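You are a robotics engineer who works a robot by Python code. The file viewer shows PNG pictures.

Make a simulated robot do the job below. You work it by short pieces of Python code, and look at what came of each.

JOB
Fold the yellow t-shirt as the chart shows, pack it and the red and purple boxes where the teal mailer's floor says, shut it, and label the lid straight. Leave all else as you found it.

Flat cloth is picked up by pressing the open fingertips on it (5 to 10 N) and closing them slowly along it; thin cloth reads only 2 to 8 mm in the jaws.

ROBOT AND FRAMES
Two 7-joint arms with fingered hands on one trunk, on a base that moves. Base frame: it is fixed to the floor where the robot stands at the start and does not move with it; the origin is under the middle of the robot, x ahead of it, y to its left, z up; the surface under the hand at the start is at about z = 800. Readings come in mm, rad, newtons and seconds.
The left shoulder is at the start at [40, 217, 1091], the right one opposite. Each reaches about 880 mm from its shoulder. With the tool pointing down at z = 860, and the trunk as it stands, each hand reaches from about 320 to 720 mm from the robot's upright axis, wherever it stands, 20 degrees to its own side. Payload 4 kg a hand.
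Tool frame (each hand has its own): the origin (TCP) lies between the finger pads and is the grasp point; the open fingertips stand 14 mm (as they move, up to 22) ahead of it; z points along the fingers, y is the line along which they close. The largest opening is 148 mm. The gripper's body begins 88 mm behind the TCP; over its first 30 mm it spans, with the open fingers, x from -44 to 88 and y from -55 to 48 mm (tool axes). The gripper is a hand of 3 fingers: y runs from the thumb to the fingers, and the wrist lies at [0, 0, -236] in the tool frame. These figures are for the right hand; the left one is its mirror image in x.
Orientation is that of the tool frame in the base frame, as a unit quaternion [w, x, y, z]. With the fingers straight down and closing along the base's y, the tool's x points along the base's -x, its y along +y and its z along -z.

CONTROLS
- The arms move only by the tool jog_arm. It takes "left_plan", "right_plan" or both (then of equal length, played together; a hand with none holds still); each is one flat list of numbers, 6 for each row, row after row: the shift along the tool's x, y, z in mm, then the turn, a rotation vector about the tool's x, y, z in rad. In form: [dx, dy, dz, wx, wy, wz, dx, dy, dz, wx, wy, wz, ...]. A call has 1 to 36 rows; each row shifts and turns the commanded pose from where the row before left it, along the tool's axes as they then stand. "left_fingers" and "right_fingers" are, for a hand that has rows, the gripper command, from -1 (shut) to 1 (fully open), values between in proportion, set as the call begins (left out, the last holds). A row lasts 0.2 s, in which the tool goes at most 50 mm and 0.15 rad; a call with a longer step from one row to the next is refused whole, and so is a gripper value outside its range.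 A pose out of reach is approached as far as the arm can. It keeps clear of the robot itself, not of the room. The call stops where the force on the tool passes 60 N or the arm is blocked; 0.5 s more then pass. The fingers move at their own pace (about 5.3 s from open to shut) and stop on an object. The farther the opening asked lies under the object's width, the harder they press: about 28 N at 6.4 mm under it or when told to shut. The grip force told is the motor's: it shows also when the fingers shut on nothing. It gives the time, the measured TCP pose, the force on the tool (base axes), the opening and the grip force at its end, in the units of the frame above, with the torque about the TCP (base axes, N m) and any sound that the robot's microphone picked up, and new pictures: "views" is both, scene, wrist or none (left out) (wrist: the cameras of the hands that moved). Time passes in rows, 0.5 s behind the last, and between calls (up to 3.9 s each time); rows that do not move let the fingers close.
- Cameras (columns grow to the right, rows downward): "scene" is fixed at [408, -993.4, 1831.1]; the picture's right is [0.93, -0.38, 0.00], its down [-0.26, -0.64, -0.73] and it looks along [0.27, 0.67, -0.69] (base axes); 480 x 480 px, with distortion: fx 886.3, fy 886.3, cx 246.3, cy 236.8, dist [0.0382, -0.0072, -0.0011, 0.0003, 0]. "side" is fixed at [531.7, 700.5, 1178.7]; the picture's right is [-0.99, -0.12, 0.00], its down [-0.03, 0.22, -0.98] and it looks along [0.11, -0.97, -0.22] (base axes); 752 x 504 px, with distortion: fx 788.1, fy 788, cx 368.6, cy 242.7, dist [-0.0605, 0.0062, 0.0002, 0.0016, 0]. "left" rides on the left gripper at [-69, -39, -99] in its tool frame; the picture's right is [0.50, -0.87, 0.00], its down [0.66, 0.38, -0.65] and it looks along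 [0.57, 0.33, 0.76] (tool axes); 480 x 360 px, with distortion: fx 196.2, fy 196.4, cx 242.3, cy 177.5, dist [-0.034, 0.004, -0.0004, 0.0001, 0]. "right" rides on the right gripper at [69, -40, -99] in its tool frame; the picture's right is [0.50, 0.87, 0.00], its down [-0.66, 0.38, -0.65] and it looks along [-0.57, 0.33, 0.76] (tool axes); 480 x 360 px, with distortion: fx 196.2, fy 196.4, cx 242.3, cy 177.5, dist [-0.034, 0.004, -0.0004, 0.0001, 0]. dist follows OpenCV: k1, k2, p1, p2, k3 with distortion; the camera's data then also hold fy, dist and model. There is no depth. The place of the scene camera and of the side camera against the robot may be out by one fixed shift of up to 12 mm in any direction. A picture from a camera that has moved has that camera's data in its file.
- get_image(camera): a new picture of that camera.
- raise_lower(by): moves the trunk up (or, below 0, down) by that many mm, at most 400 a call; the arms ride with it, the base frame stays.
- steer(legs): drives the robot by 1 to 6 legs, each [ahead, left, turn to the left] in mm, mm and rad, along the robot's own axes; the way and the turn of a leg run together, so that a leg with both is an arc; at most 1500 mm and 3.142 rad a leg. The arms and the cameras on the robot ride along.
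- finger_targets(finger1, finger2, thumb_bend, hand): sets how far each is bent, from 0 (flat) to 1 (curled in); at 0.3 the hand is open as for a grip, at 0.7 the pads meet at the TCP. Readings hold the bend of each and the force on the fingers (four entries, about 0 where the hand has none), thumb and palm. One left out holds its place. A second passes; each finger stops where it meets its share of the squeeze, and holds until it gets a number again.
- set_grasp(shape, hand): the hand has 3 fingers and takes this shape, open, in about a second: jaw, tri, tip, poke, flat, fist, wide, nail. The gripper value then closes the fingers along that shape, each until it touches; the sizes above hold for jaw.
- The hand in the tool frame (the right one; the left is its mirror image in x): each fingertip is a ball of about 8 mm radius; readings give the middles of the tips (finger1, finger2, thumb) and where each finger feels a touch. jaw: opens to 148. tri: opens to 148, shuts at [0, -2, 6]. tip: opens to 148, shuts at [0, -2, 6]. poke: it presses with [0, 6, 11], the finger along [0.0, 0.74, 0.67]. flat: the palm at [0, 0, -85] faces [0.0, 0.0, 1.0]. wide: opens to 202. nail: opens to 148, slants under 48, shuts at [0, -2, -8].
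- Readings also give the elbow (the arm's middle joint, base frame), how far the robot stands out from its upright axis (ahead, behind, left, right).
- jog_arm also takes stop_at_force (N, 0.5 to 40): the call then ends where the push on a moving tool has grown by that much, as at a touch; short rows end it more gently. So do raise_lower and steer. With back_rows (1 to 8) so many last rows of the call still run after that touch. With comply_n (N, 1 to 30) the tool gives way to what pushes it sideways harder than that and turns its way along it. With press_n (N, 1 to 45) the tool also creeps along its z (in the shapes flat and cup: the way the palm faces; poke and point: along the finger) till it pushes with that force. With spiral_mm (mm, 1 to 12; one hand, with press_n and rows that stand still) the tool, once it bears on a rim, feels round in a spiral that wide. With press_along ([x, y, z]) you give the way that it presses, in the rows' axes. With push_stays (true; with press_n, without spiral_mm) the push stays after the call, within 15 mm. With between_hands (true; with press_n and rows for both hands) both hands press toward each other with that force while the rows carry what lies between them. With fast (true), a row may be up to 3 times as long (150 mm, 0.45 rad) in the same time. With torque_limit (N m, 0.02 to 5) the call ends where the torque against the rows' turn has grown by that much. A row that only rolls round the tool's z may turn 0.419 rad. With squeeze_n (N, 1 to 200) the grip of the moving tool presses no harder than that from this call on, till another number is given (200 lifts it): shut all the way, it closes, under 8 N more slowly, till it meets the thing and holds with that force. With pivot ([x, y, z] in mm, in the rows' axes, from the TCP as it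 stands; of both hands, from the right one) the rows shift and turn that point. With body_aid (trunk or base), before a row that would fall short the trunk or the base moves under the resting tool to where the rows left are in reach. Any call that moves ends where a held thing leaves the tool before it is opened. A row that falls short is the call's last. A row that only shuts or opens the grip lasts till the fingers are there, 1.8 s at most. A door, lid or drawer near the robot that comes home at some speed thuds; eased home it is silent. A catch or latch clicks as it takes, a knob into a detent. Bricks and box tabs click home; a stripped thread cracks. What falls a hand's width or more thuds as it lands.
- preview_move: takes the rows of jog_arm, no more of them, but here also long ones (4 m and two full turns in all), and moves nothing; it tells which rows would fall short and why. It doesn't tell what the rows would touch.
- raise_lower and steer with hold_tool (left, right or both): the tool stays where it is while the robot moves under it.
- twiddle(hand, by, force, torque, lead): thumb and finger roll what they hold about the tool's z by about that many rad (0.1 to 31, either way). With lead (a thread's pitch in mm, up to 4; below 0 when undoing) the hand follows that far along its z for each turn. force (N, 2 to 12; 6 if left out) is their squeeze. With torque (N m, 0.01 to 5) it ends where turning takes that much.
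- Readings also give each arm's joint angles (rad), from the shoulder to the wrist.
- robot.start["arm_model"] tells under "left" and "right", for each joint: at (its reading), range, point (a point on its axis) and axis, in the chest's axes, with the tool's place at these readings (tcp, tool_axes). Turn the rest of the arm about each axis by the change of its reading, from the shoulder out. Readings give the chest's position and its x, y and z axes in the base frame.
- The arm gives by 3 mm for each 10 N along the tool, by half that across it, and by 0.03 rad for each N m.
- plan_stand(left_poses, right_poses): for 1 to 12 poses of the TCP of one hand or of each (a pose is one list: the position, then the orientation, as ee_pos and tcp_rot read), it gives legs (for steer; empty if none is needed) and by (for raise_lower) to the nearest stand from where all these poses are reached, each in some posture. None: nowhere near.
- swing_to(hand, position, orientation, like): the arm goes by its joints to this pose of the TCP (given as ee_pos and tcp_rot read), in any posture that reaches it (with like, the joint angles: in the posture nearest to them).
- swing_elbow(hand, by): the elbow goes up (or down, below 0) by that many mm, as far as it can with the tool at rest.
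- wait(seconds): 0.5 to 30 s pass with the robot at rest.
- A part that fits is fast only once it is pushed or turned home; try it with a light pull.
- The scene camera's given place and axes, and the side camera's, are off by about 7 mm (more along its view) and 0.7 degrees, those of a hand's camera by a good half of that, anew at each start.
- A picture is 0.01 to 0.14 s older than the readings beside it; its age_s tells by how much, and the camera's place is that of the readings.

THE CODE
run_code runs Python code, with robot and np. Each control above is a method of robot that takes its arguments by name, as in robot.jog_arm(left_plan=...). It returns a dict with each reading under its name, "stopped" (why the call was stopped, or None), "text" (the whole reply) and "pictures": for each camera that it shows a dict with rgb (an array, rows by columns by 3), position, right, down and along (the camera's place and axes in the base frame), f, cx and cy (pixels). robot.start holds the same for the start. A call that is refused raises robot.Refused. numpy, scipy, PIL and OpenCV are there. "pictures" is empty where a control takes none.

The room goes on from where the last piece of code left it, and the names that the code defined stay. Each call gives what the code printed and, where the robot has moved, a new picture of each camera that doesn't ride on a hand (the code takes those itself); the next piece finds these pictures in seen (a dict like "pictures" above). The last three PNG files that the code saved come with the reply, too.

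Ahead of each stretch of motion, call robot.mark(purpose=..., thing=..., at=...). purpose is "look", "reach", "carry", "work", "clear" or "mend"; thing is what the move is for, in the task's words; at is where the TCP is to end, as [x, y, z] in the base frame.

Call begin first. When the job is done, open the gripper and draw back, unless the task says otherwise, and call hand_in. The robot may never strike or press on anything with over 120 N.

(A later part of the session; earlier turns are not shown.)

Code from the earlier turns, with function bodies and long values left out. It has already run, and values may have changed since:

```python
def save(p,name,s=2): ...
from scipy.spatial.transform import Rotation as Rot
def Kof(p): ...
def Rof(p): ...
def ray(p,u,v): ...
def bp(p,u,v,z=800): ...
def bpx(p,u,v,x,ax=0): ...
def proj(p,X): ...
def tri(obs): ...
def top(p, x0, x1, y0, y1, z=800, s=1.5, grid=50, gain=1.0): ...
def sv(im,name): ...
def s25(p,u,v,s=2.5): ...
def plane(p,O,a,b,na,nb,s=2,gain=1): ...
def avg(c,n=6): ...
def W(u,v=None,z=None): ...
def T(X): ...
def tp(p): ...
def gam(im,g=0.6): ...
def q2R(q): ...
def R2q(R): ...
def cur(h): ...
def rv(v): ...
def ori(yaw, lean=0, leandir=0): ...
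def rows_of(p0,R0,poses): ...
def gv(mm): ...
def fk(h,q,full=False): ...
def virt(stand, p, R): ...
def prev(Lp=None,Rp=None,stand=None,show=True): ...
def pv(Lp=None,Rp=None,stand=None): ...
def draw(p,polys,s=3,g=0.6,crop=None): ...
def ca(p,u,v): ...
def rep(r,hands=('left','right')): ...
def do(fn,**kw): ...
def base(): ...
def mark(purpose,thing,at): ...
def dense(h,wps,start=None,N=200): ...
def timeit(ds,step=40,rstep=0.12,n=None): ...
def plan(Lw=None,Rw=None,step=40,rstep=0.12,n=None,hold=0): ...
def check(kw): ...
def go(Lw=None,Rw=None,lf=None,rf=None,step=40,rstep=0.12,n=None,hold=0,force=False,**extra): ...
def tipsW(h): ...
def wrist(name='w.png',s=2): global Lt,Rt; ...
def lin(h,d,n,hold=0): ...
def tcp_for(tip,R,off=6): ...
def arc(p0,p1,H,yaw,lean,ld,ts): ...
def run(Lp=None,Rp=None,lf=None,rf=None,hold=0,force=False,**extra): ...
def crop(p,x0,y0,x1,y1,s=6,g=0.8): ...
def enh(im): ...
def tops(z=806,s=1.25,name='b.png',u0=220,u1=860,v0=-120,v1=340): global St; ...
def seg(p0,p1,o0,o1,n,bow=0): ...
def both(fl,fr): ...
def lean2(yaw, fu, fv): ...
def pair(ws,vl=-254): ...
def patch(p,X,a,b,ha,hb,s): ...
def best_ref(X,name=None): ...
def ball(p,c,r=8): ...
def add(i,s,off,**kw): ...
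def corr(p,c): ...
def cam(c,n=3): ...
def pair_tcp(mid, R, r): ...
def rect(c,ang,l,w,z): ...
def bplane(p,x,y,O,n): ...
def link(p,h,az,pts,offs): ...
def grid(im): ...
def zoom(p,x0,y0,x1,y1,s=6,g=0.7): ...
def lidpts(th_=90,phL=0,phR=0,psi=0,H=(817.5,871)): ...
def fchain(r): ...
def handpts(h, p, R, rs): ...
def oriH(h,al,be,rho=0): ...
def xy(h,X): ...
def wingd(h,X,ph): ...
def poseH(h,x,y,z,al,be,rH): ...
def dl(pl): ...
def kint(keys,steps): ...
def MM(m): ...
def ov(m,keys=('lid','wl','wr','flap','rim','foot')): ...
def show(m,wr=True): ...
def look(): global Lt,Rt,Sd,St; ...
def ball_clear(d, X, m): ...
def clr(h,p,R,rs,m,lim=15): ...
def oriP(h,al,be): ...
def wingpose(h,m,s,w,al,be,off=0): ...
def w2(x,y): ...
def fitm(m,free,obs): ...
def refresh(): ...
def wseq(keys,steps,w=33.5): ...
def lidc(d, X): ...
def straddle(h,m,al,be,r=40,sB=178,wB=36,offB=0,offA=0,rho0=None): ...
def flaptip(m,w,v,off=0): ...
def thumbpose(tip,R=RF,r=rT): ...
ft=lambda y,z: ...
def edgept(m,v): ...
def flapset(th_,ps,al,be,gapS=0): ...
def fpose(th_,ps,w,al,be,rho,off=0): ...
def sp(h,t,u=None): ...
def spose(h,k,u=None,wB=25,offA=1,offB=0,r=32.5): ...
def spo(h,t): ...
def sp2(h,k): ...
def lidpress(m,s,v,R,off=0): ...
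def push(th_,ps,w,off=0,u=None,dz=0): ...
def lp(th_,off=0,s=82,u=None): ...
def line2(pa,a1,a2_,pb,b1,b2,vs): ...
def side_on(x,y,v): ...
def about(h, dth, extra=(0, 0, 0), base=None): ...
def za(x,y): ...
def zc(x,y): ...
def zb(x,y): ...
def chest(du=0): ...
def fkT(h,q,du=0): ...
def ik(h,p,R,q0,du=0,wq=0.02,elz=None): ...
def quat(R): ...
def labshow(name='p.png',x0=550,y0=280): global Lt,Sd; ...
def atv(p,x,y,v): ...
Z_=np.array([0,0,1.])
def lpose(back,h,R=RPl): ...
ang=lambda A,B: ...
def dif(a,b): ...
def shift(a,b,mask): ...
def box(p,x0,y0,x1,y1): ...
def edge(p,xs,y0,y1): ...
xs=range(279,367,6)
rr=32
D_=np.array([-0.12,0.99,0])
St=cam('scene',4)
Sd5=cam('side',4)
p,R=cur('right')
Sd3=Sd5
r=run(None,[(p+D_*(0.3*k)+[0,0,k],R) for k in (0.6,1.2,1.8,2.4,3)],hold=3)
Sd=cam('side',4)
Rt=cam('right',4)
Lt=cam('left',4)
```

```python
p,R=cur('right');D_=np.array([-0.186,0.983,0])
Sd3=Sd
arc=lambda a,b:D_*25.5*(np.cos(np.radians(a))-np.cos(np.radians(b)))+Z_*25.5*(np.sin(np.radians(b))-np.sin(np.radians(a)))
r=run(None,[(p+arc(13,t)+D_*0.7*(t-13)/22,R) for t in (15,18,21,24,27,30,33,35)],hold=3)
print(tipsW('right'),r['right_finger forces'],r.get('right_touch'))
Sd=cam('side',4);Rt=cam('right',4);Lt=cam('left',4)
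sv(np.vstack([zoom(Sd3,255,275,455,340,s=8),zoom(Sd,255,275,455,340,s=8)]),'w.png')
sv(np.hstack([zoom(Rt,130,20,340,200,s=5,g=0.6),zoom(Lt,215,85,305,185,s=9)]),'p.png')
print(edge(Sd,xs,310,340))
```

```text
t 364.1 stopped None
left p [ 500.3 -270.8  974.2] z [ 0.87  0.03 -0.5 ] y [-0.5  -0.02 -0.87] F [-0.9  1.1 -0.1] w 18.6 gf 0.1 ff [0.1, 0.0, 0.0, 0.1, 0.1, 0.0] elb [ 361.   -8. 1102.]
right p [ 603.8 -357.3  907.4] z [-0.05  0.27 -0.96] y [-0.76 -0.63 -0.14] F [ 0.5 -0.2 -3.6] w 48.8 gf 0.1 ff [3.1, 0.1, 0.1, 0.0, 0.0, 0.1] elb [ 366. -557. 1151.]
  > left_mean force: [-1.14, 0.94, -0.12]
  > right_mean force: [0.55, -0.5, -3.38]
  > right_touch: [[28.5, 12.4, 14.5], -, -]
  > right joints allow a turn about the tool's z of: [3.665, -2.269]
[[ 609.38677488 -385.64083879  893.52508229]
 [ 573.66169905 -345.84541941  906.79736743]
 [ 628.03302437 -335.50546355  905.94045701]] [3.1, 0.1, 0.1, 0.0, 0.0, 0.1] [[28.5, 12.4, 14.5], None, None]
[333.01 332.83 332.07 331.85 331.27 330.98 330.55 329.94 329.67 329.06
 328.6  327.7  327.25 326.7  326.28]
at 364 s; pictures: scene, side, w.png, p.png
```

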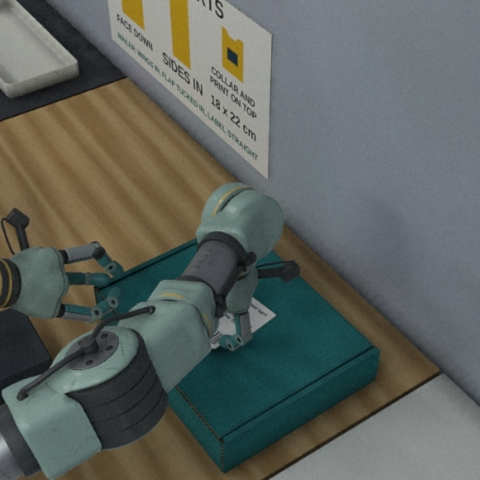

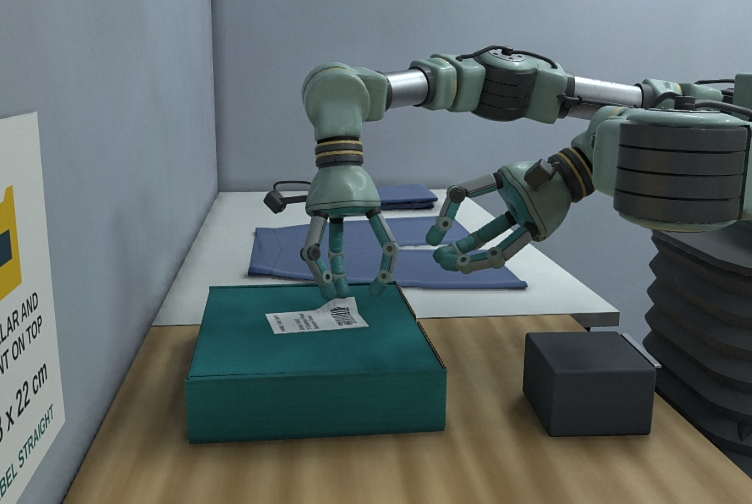

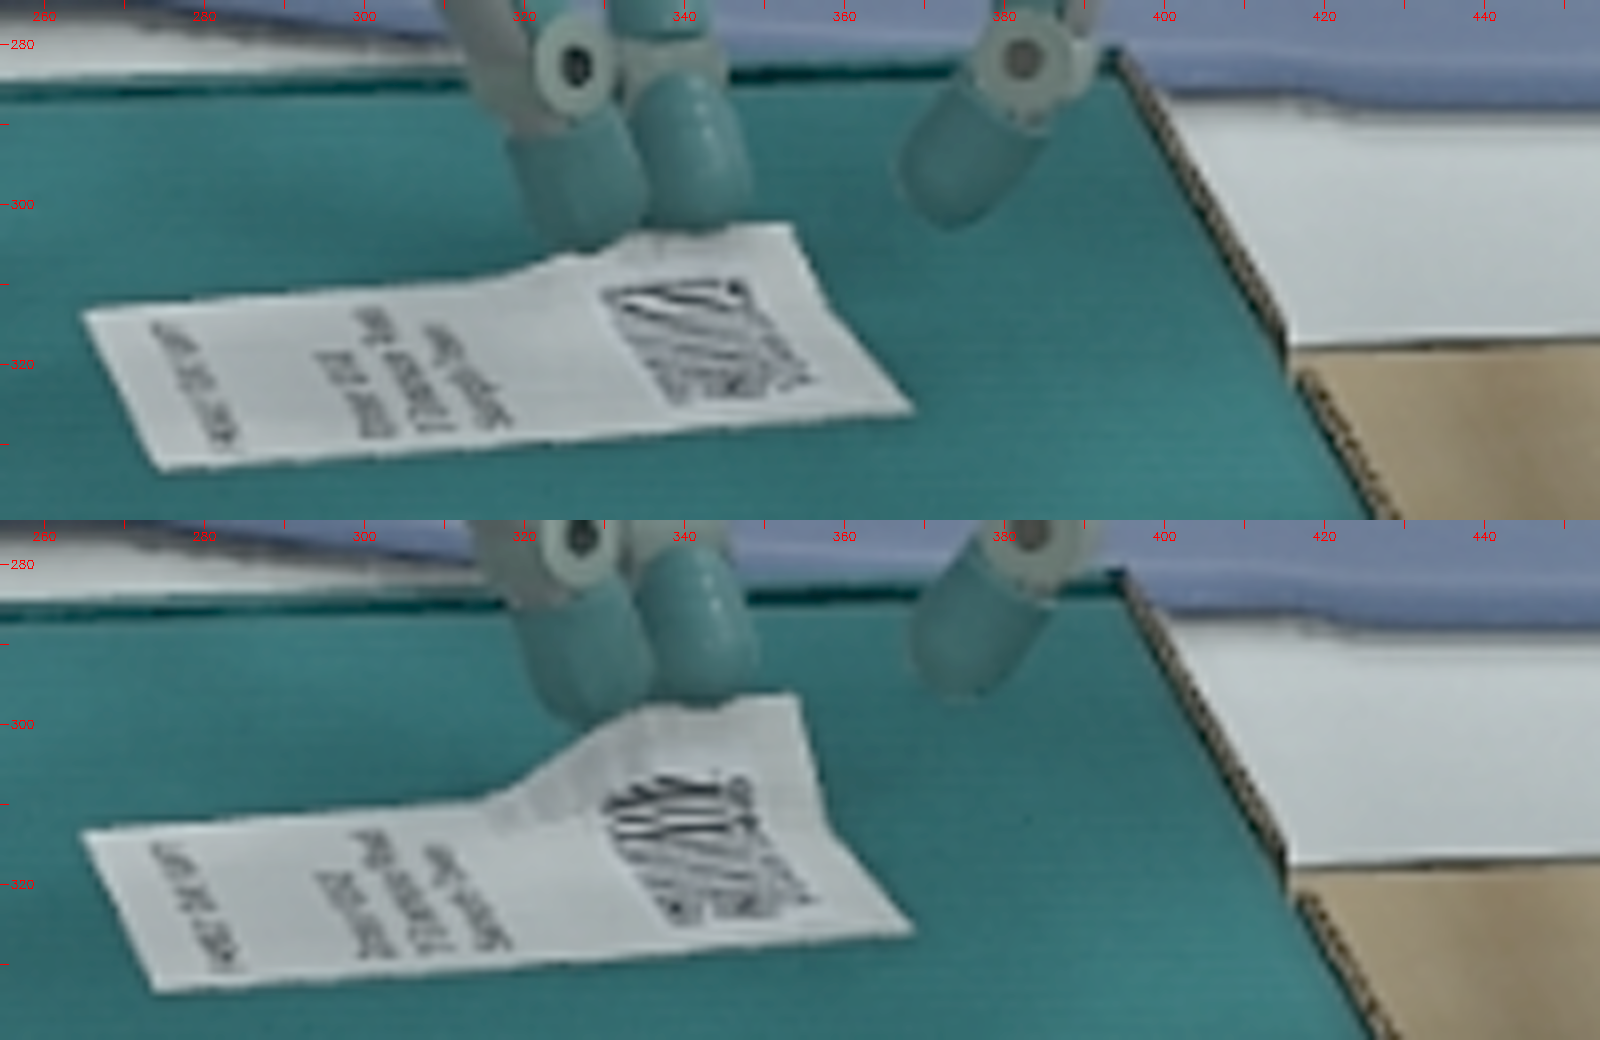

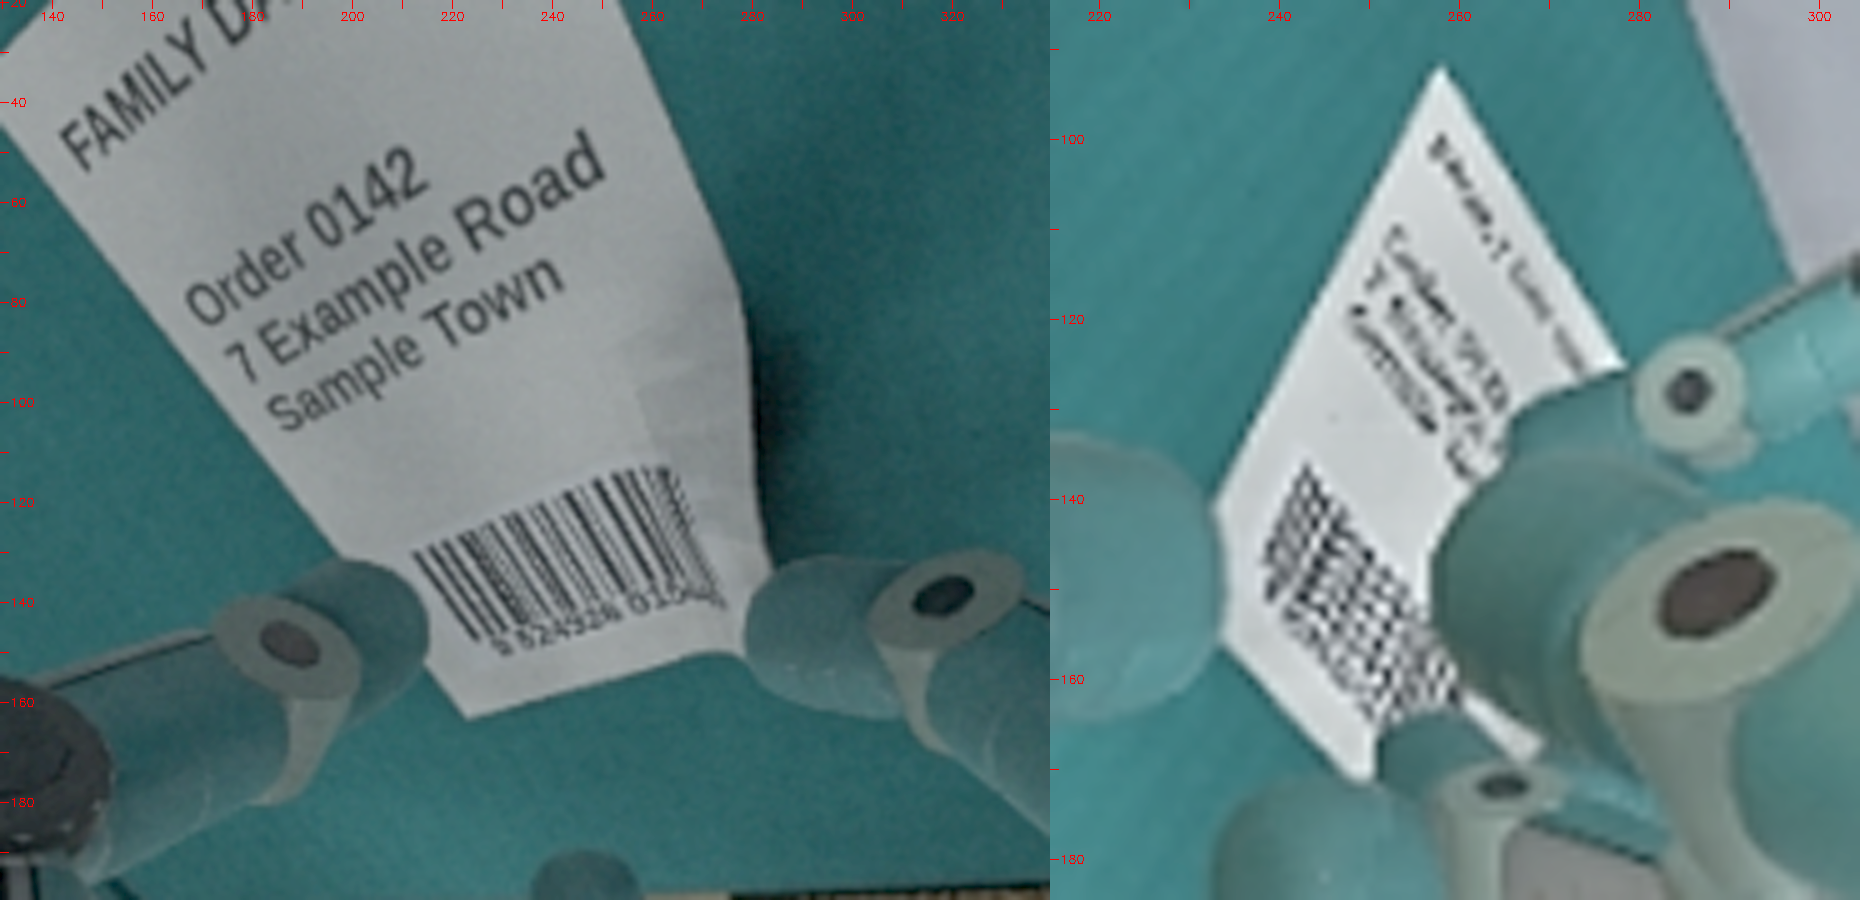

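```python
RH=ori(182.3,52,182.3)
midL=np.array([0,8.7,6.]);tl=np.array([585,-232,882.])-RH@midL
p,R=cur('left')
Lp=timeit([dense('left',[(tl+[-18,-3,30],RH),(tl,RH)])],28,0.12,None)[0]
B=np.vstack(handpts('right',*cur('right'),(32,32,32)))
for a,Ra in Lp:
    A=np.vstack(handpts('left',a,Ra,(17.3,17.3,17.3)))
    print(a.round(),(np.linalg.norm(A[:,None,:3]-B[None,:,:3],axis=2)-A[:,None,3]-B[None,:,3]).min().round(),(A[:,2]-A[:,3]).min().round(1))
mark('mend','teal mailer',tl)
r=run(Lp,None)
p,R=cur('left')
r=do('jog_arm',left_plan=[0.]*6*6,press_n=10,press_along=[float(x) for x in R.T@np.array([0,0,-1.])],push_stays=True)
Sd=cam('side',4);Rt=cam('right',4);Lt=cam('left',4)
sv(np.hstack([draw(Lt,[],s=2,g=0.9),draw(Rt,[],s=2,g=0.6)]),'w.png')
```

```text
[ 507. -267.  970.] 62.0 950.0
[ 521. -259.  960.] 60.0 940.2
[ 539. -249.  947.] 59.0 927.6
[ 557. -239.  934.] 58.0 914.0
[ 572. -234.  916.] 56.0 896.6
[ 583. -232.  900.] 55.0 880.7
[ 586. -232.  893.] 55.0 872.7
t 366.0 stopped None
left p [ 585.  -231.5  892.9] z [ 0.79  0.03 -0.61] y [-0.61 -0.03 -0.79] F [-0.8  1.5 -0.2] w 18.6 gf 0.0 ff [0.0, 0.0, 0.1, 0.0, 0.0, 0.0] elb [ 342.   36. 1031.]
right p [ 603.9 -357.3  907.6] z [-0.05  0.27 -0.96] y [-0.76 -0.63 -0.14] F [ 0.1 -0.7 -2.1] w 48.6 gf 0.1 ff [2.1, 0.0, 0.0, 0.0, 0.0, 0.0] elb [ 366. -557. 1152.]
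  > right_touch: [[29.4, 13.6, 13.9], -, -]
  > left joints allow a turn about the tool's z of: [2.443, -4.538]
t 367.8 stopped None
left p [ 584.7 -231.9  884.5] z [ 0.79  0.03 -0.61] y [-0.61 -0.03 -0.8 ] F [-1.2  1.2 10.6] w 17.9 gf 0.0 ff [5.3, 4.9, 0.1, 0.1, 0.0, 0.0] elb [ 341.   35. 1024.]
right p [ 603.4 -357.6  908.4] z [-0.05  0.27 -0.96] y [-0.76 -0.63 -0.14] F [ 0.8 -0.3 -1.3] w 49.0 gf 0.0 ff [0.0, 0.0, 0.0, 0.1, 0.1, 0.0] elb [ 366. -556. 1151.]
  > left_mean force: [-2.23, 0.85, 5.72]
  > left_still pressing with: 10
  > left_touch: [[-17.0, 13.2, 10.5], [17.5, 13.1, 10.4], -]
  > right_mean force: [0.44, -0.22, -2.24]
  > left joints allow a turn about the tool's z of: [2.443, -4.538]
at 368 s; pictures: scene, side, w.png
```

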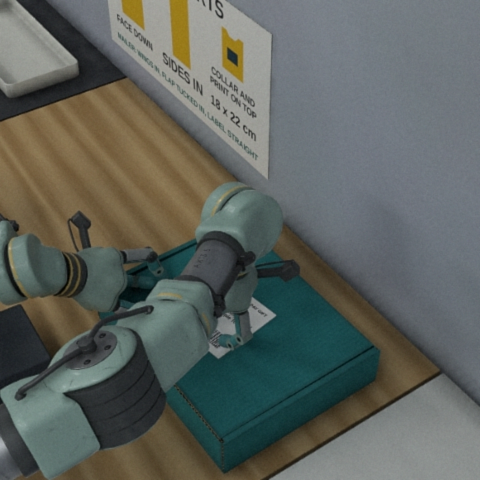

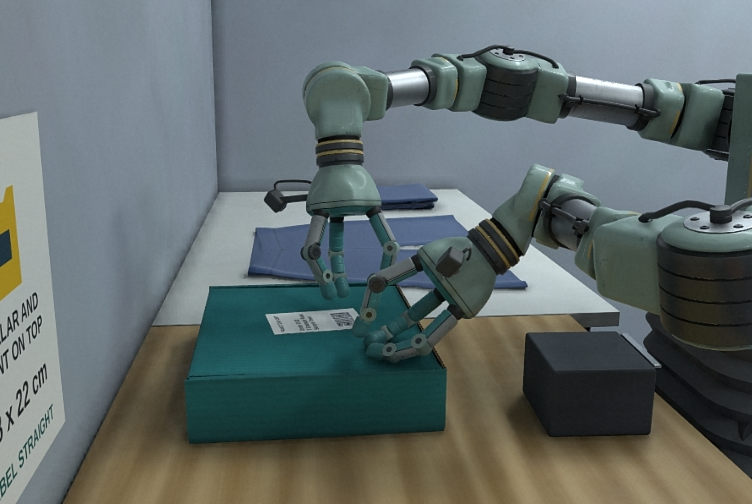

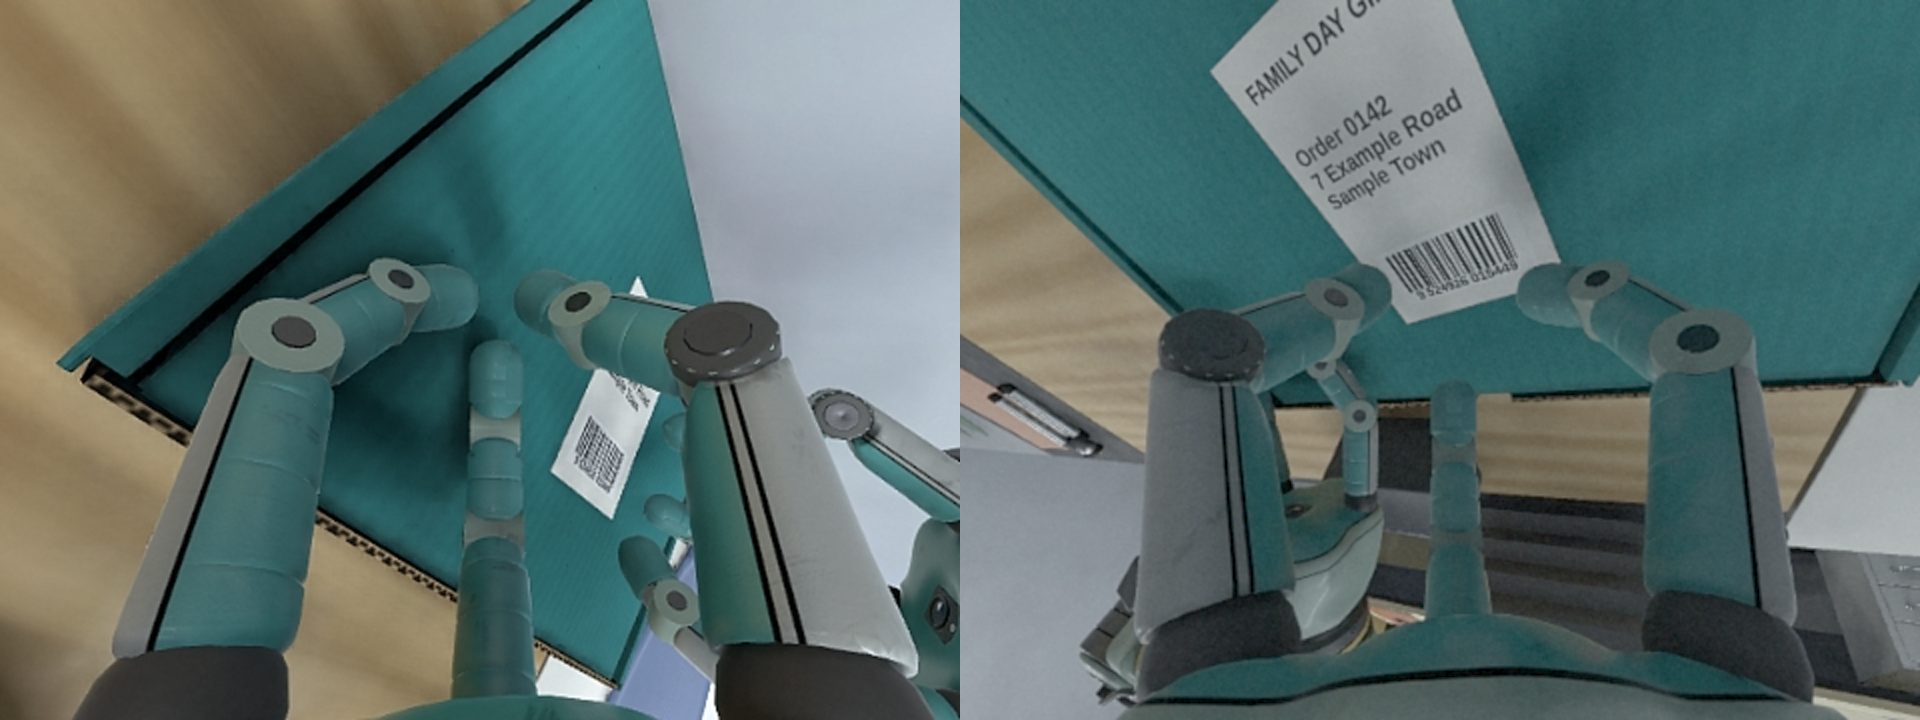

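```python
sv(np.hstack([top(Rt,560,720,-420,-270,870,5,gain=1.8),top(Lt,560,720,-420,-270,870,5,gain=1.0)]),'p.png')
def corners(p,z,u0=570,u1=720,v0=-420,v1=-270,s=5,gain=1.0,thr=None):
    im=top(p,u0,u1,v0,v1,z,s,grid=0,gain=gain);g=im[...,0].astype(float)
    return im
for nm,(x,y) in dict(NL=(1410,324),FL=(1211,71),R1=(1560,262),R2=(1452,0),N2=(1516,297)).items(): print(nm,bp(Rt,(x-960)/2,y/2,870).round(1))
print(cur('right')[0],tipsW('right'))
```

```text
NL [ 581.3 -318.5  870. ]
FL [ 693.8 -296.6  870. ]
R1 [ 602.8 -390.4  870. ]
R2 [ 684.1 -376.1  870. ]
N2 [ 589.4 -371.1  870. ]
[ 603.4423032  -357.57661656  908.4       ] [[ 608.20588335 -384.85977094  893.74811304]
 [ 573.30933109 -346.07092413  907.73439216]
 [ 627.68417523 -335.74298743  906.95976411]]
at 368 s; pictures: p.png
```

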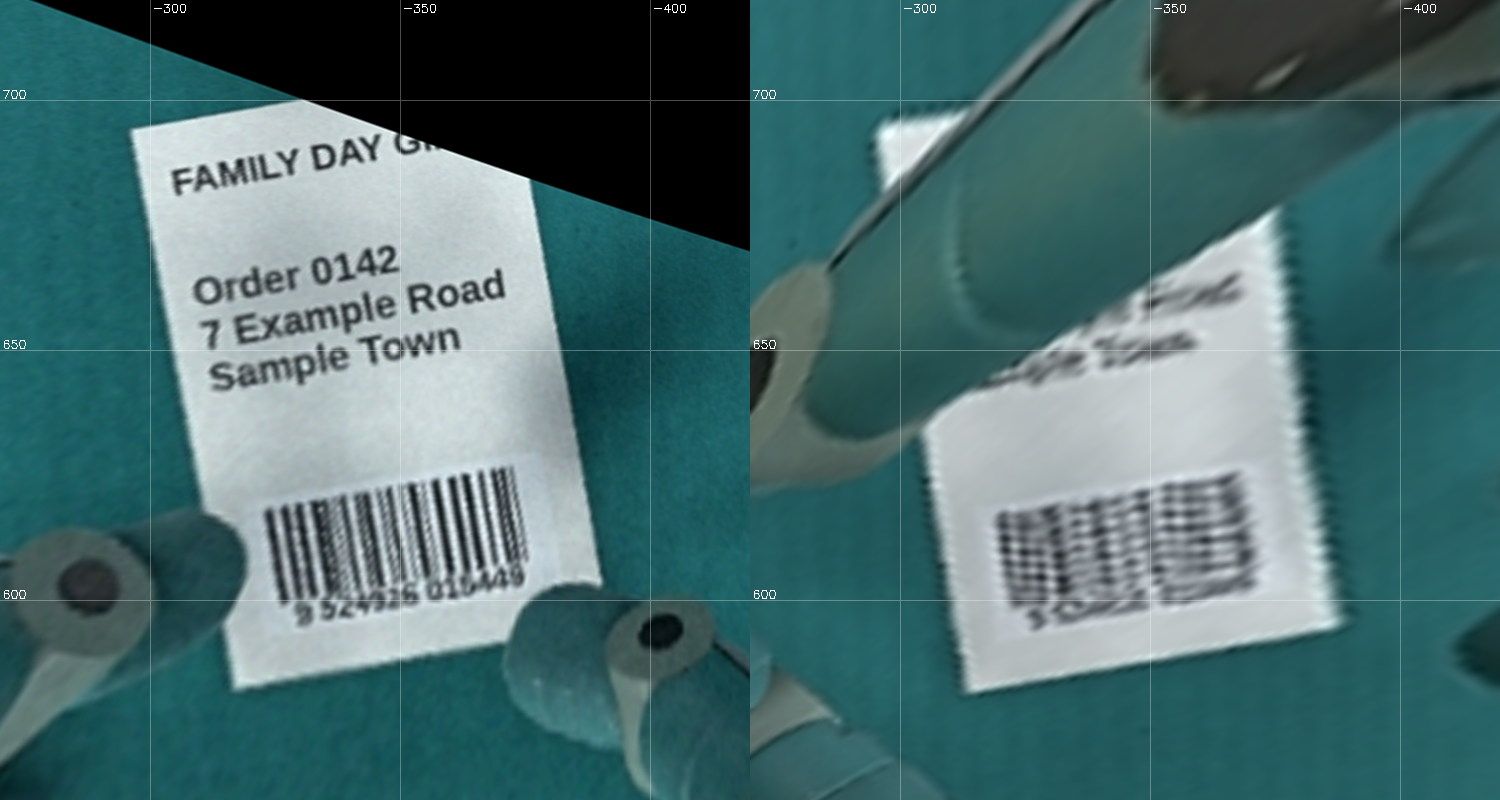

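```python
p,R=cur('right')
t0=np.array([605,-369.5,892.0])
mark('mend','label',t0+D_*13)
r=go(None,[(t0+[0,0,6],R),(t0,R)],step=6,hold=1)
print(r['right_finger forces'],r.get('right_touch'))
Sd3=cam('side',4);Lt3=cam('left',4)
```

```text
rows 7
t 369.8 stopped None
left p [ 585.9 -231.6  887.4] z [ 0.8   0.03 -0.6 ] y [-0.6  -0.03 -0.8 ] F [ 0.7  1.  10.9] w 17.8 gf 0.2 ff [6.3, 4.4, 0.0, 0.0, 0.1, 0.0] elb [ 341.   35. 1025.]
right p [ 604.8 -369.3  891.6] z [-0.05  0.26 -0.96] y [-0.76 -0.64 -0.13] F [ 0.8 -0.4 -1. ] w 49.0 gf 0.0 ff [0.0, 0.0, 0.0, 0.0, 0.1, 0.1] elb [ 367. -566. 1142.]
  > left_still pressing with: 10
  > left_touch: [[-16.7, 16.8, 11.0], [17.1, 16.4, 10.8], -]
  > right joints allow a turn about the tool's z of: [3.665, -2.269]
[0.0, 0.0, 0.0, 0.0, 0.1, 0.1] None
at 370 s; pictures: scene, side
```

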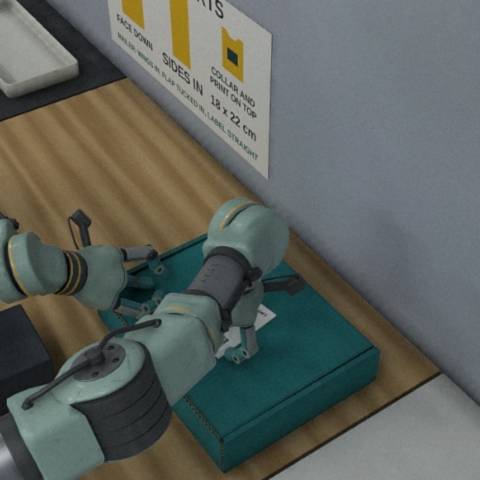

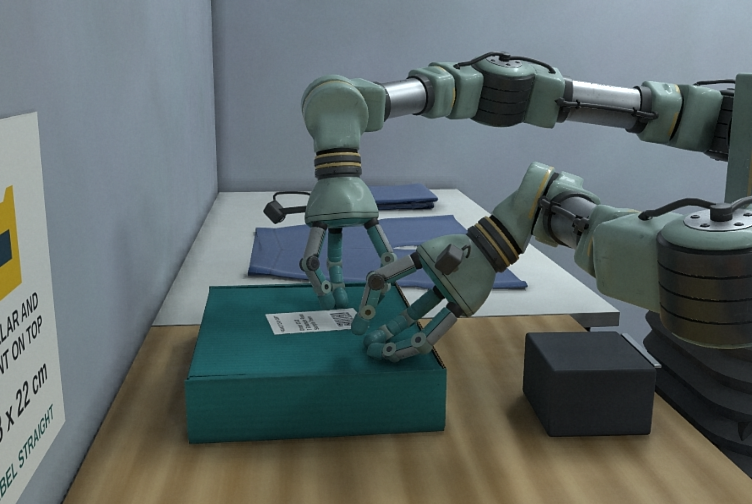

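```python
p,R=cur('right')
r=run(None,[(p+D_*0.5+[0,0,-0.5],R),(p+D_*1+[0,0,-1.0],R)],hold=1)
print(r['right_finger forces'],r.get('right_touch'))
```

```text
t 370.5 stopped None
left p [ 585.7 -231.6  887.3] z [ 0.8   0.03 -0.6 ] y [-0.6  -0.03 -0.8 ] F [ 1.2  0.9 10.1] w 17.9 gf 0.1 ff [5.9, 4.3, 0.0, 0.1, 0.0, 0.1] elb [ 341.   35. 1026.]
right p [ 604.3 -368.9  890.9] z [-0.05  0.26 -0.96] y [-0.76 -0.64 -0.13] F [ 0.7 -0.4 -1. ] w 49.0 gf 0.0 ff [0.1, 0.0, 0.0, 0.1, 0.1, 0.0] elb [ 367. -567. 1142.]
  > left_still pressing with: 10
  > left_touch: [[-16.1, 16.5, 11.0], [16.9, 16.2, 11.3], -]
  > right joints allow a turn about the tool's z of: [3.665, -2.269]
[0.1, 0.0, 0.0, 0.1, 0.1, 0.0] None
at 371 s; pictures: scene, side
```

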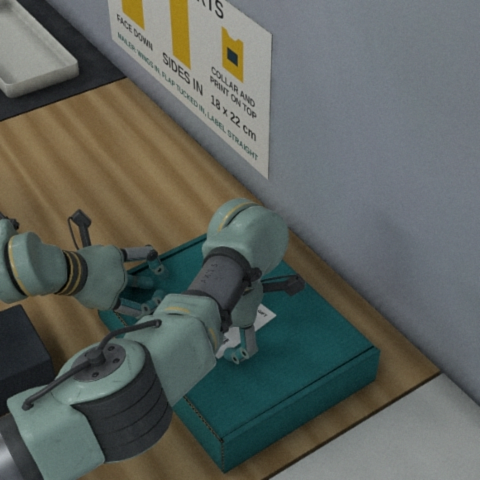

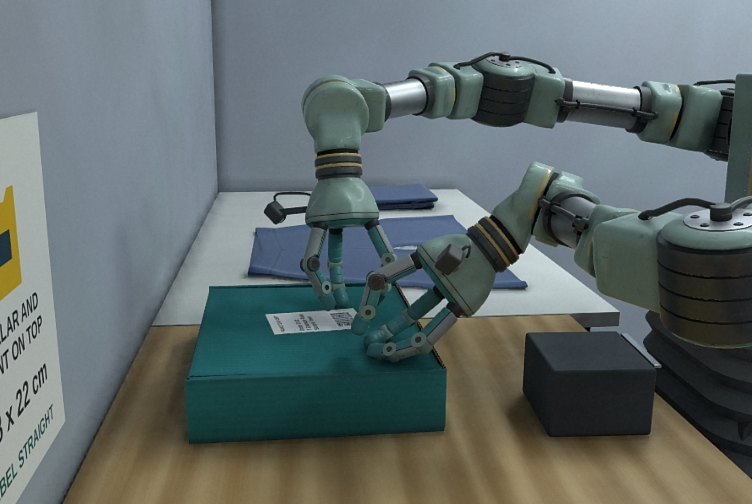

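```python
p,R=cur('right')
r=run(None,[(p+D_*0.3+[0,0,-0.5],R),(p+D_*0.6+[0,0,-1.1],R)],hold=1)
print(r['right_finger forces'],r.get('right_touch'))
Sd=cam('side',4);Lt=cam('left',4);Rt=cam('right',4)
sv(np.hstack([zoom(Sd,250,270,395,342,s=7),draw(Rt,[],s=1.4,g=0.7)]),'w.png')
```

```text
t 371.7 stopped None
left p [ 585.5 -231.9  886.9] z [ 0.8   0.03 -0.6 ] y [-0.6  -0.03 -0.8 ] F [0.6 0.7 9.3] w 18.4 gf 0.1 ff [5.4, 4.3, 0.1, 0.1, 0.0, 0.0] elb [ 341.   35. 1025.]
right p [ 605.1 -368.6  890.5] z [-0.05  0.26 -0.96] y [-0.76 -0.64 -0.14] F [ 0.4 -1.4  1. ] w 48.3 gf 0.0 ff [2.4, 0.1, 0.0, 0.0, 0.0, 0.0] elb [ 368. -565. 1141.]
  > left_still pressing with: 10
  > left_touch: [[-17.0, 15.8, 10.6], [16.8, 16.3, 11.3], -]
  > right_touch: [[28.3, 12.0, 15.3], -, -]
  > right joints allow a turn about the tool's z of: [3.665, -2.269]
[2.4, 0.1, 0.0, 0.0, 0.0, 0.0] [[28.3, 12.0, 15.3], None, None]
at 372 s; pictures: scene, side, w.png
```

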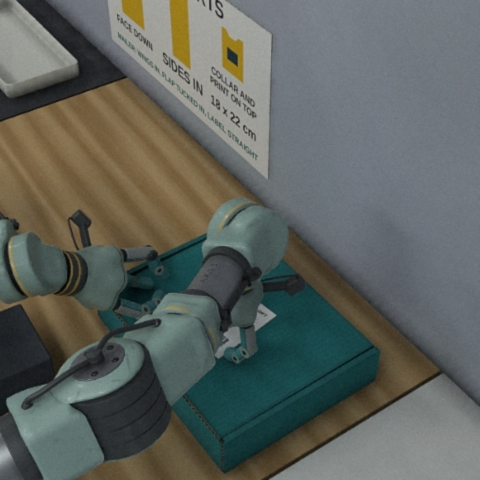

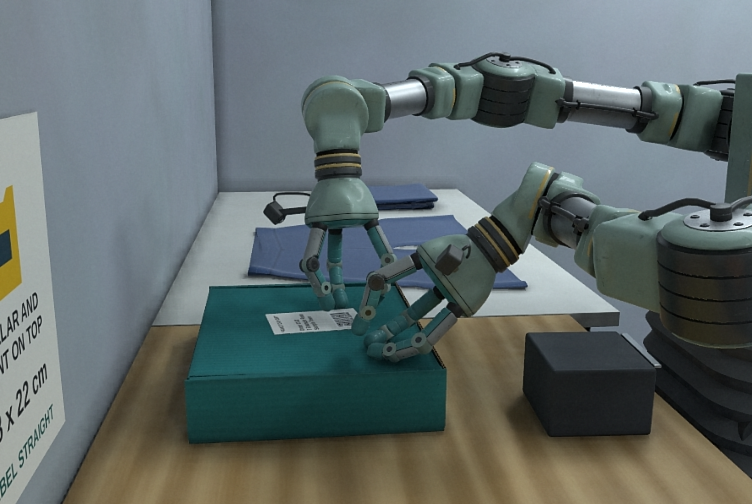

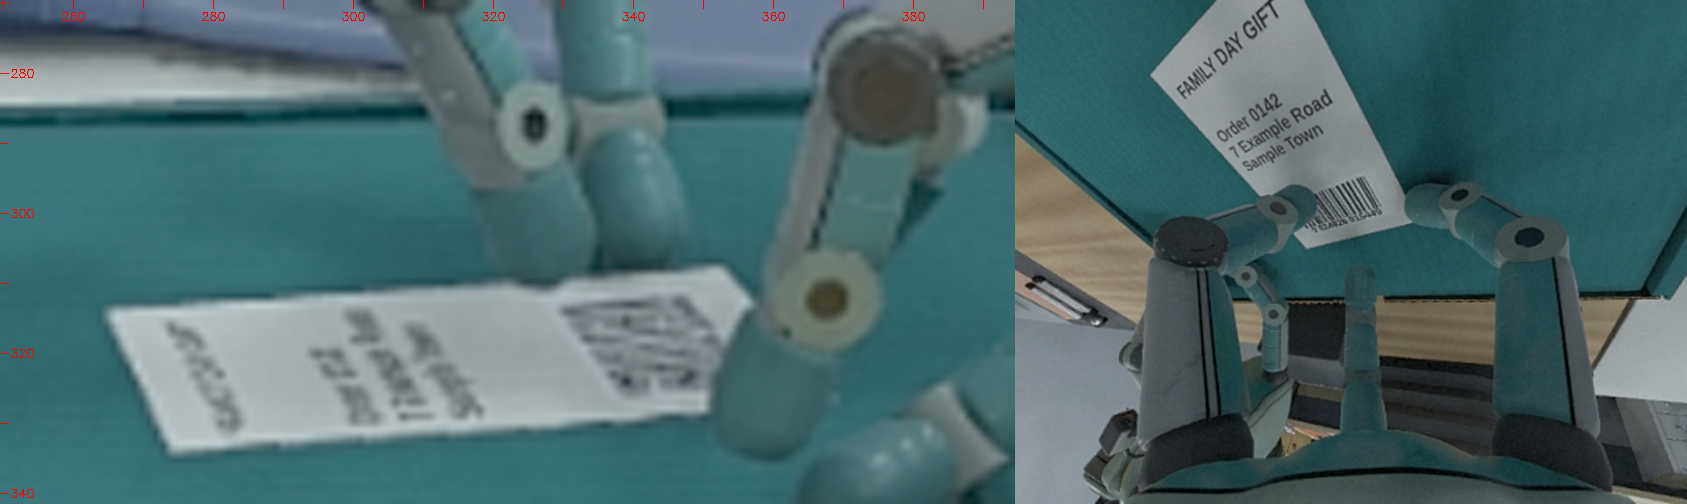

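```python
p,R=cur('right')
Sd3,Lt3,Rt3=Sd,Lt,Rt
r=run(None,[(p+D_*k+[0,0,0.1*max(0,k-9)],R) for k in (1,3,5,7,8.5,10,11.5,13,14,15,16)],hold=2,stop_at_force=9)
print(tipsW('right'),r['right_finger forces'],r.get('right_touch'))
Sd=cam('side',4);Rt=cam('right',4);Lt=cam('left',4)
sv(np.hstack([top(Lt3,500,800,-520,-170,870,1.8),top(Lt,500,800,-520,-170,870,1.8),top(Rt,500,800,-520,-170,870,1.8,gain=2.0)]),'p.png')
sv(np.vstack([zoom(Sd3,255,285,385,340,s=10),zoom(Sd,255,285,385,340,s=10)]),'w.png')
print('lid back',shift(Sd3,Sd,box(Sd,185,280,240,380)),'label far',shift(Sd3,Sd,box(Sd,262,305,300,338)))
print(edge(Sd3,range(279,348,6),316,340));print(edge(Sd,range(279,348,6),316,340))
```

```text
t 375.2 stopped stopped in row 13 (right hand): the force on the tool changed by as much as was asked; the commanded pose now lies on the row's line, as far along as the tool got
left p [ 584.8 -232.3  887.2] z [ 0.79  0.03 -0.61] y [-0.61 -0.03 -0.79] F [-3.4  1.9 11.2] w 17.8 gf 0.0 ff [7.6, 4.0, 0.0, 0.0, 0.0, 0.1] elb [ 341.   35. 1026.]
right p [ 603.5 -359.3  891.4] z [-0.04  0.25 -0.97] y [-0.76 -0.63 -0.13] F [ 1.9 -7.3 -0.8] w 48.3 gf 0.1 ff [11.7, 0.0, 0.0, 0.0, 0.0, 0.0] elb [ 368. -557. 1144.]
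  > left_mean force: [-0.64, 1.34, 10.35]
  > left_still pressing with: 10
  > left_touch: [[-17.6, 16.2, 12.0], [17.8, 15.8, 10.9], -]
  > right_mean force: [3.93, -7.83, 3.99]
  > right_touch: [[31.0, 15.8, 13.1], -, -]
  > right joints allow a turn about the tool's z of: [3.665, -2.269]
  > stopped in row 13 (right hand): the force on the tool changed by as much as was asked; the commanded pose now lies on the row's line, as far along as the tool got
[[ 609.03776515 -389.56059475  875.84499714]
 [ 573.42618842 -347.64882249  890.25814909]
 [ 627.86940348 -337.67435532  889.67820195]] [11.7, 0.0, 0.0, 0.0, 0.0, 0.0] [[31.0, 15.8, 13.1], None, None]
lid back [0.127 0.144] label far [0.084 0.039]
[333.78 333.09 332.92 332.31 332.08 331.45 331.28 330.8  330.53 329.84
 329.68 328.62]
[333.9  333.6  332.86 332.67 332.13 331.89 331.26 331.06 330.68 330.21
 329.52 329.34]
at 375 s; pictures: scene, side, p.png, w.png
```

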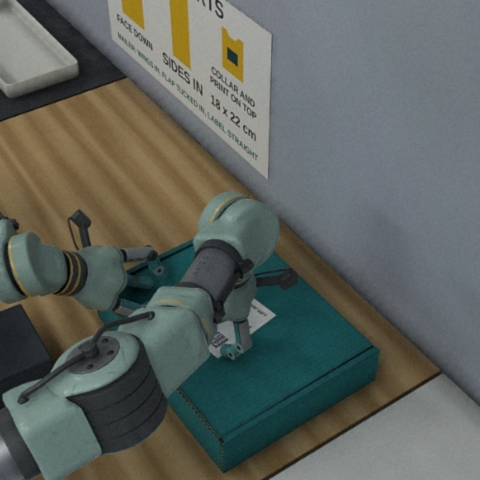

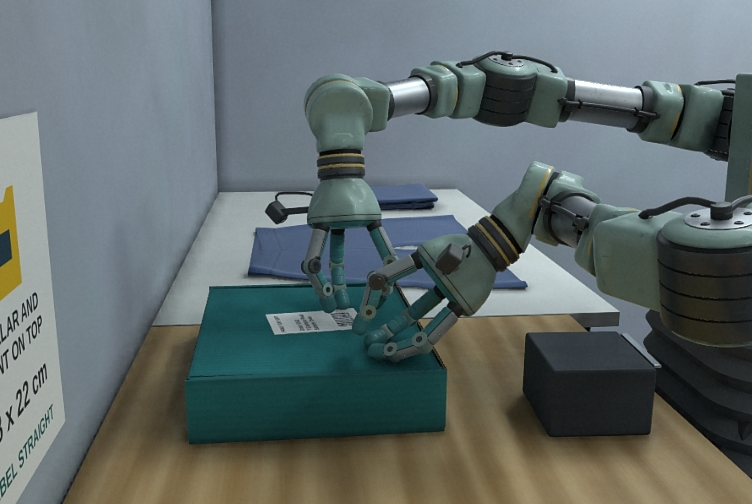

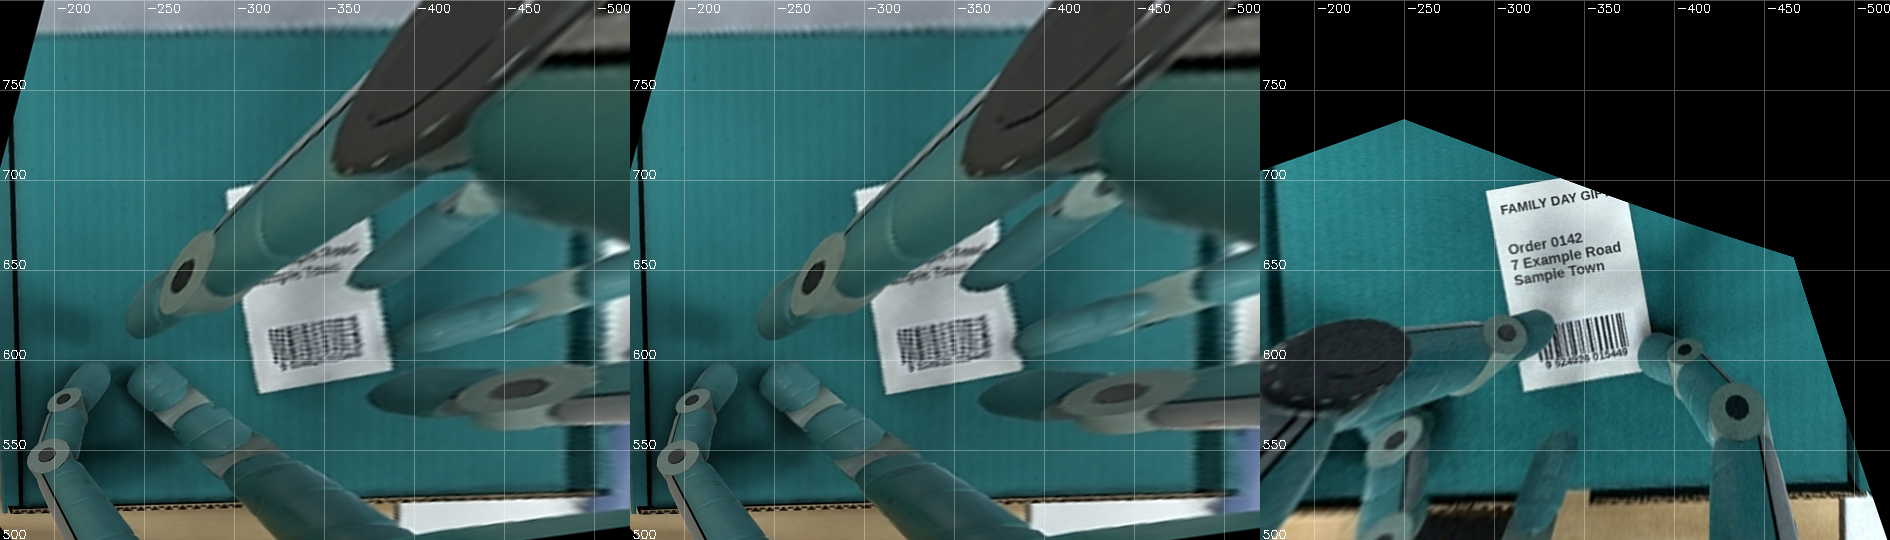

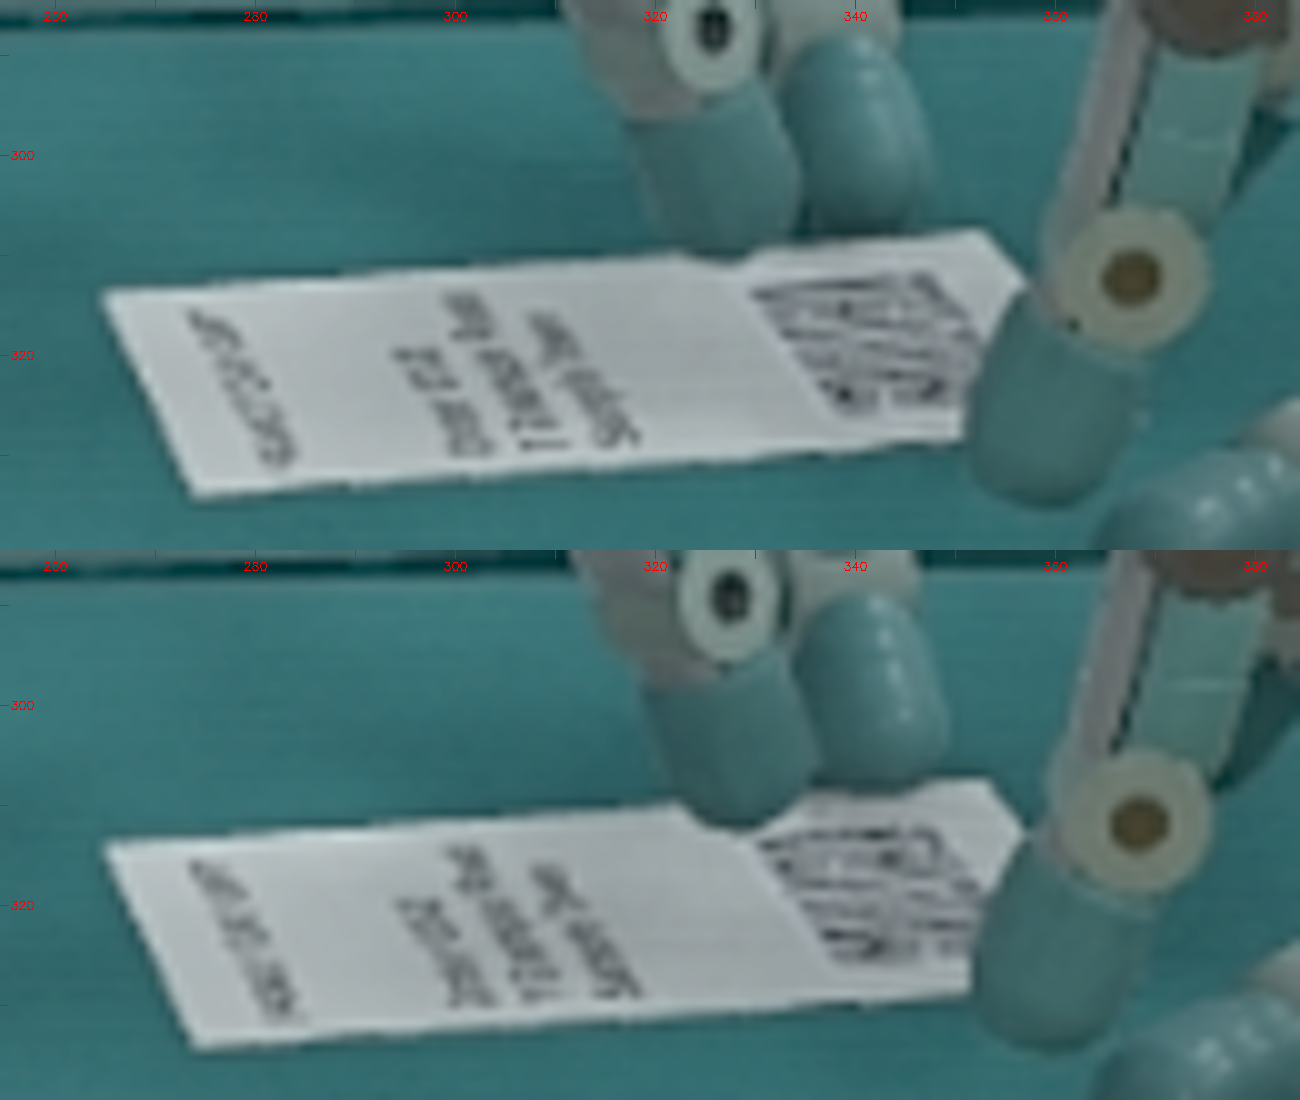

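```python
UL=np.array([np.cos(np.radians(10.4)),np.sin(np.radians(10.4)),0]);VL=np.array([-UL[1],UL[0],0])
RN2=ori(250.4,16,190.4);t2=np.array([-28.0,16.2,5.8])
NM=np.array([588.3,-355.5,0]);M2=NM-UL*10+Z_*878.6;tgt=M2-RN2@t2
p,R=cur('right')
Rw=[(p-D_*8+[0,0,1.5],R),(p-D_*11+[-3,0,10],R),((p+tgt)/2+[-2,0,14],Rot.from_matrix([R,RN2]).mean().as_matrix()),(tgt+[0,0,8],RN2),(tgt,RN2)]
Rp=timeit([dense('right',Rw)],9,0.11,None)[0];print(len(Rp),tgt)
AL=np.vstack(handpts('left',*cur('left'),(17,17,17)))
for b,Rb in Rp:
    B=np.vstack(handpts('right',b,Rb,(rr,rr,rr)))
    print(b.round(),(np.linalg.norm(AL[:,None,:3]-B[None,:,:3],axis=2)-AL[:,None,3]-B[None,:,3]).min().round(),(B[:,2]-B[:,3]).min().round(1),end=' | ')
pv(None,Rp)
for lean,h in ((35,20),(52,36)):
    Rb=ori(250.4,lean,190.4);b=M2+UL*20+Z_*h-Rb@t2
    B=np.vstack(handpts('right',b,Rb,(rr,rr,rr)));print(lean,(np.linalg.norm(AL[:,None,:3]-B[None,:,:3],axis=2)-AL[:,None,3]-B[None,:,3]).min().round())
    pv(None,[(tgt,RN2),(b,Rb)])
```

```text
11 [ 607.47122991 -351.95131474  893.09183108]
[ 604. -362.  892.] 58.0 868.5 | [ 605. -368.  894.] 64.0 871.1 | [ 603. -370.  902.] 66.0 878.7 | [ 603. -367.  904.] 65.0 882.3 | [ 603. -360.  905.] 61.0 885.9 | [ 603. -356.  906.] 59.0 888.2 | [ 605. -354.  906.] 60.0 885.5 | [ 606. -353.  904.] 58.0 881.9 | [ 607. -352.  902.] 52.0 878.0 | [ 607. -352.  896.] 51.0 872.2 | [ 607. -352.  893.] 51.0 869.2 | ['every row is in reach']
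35 47.0
['every row is in reach']
52 39.0
['every row is in reach']
at 375 s; pictures: scene, side
```

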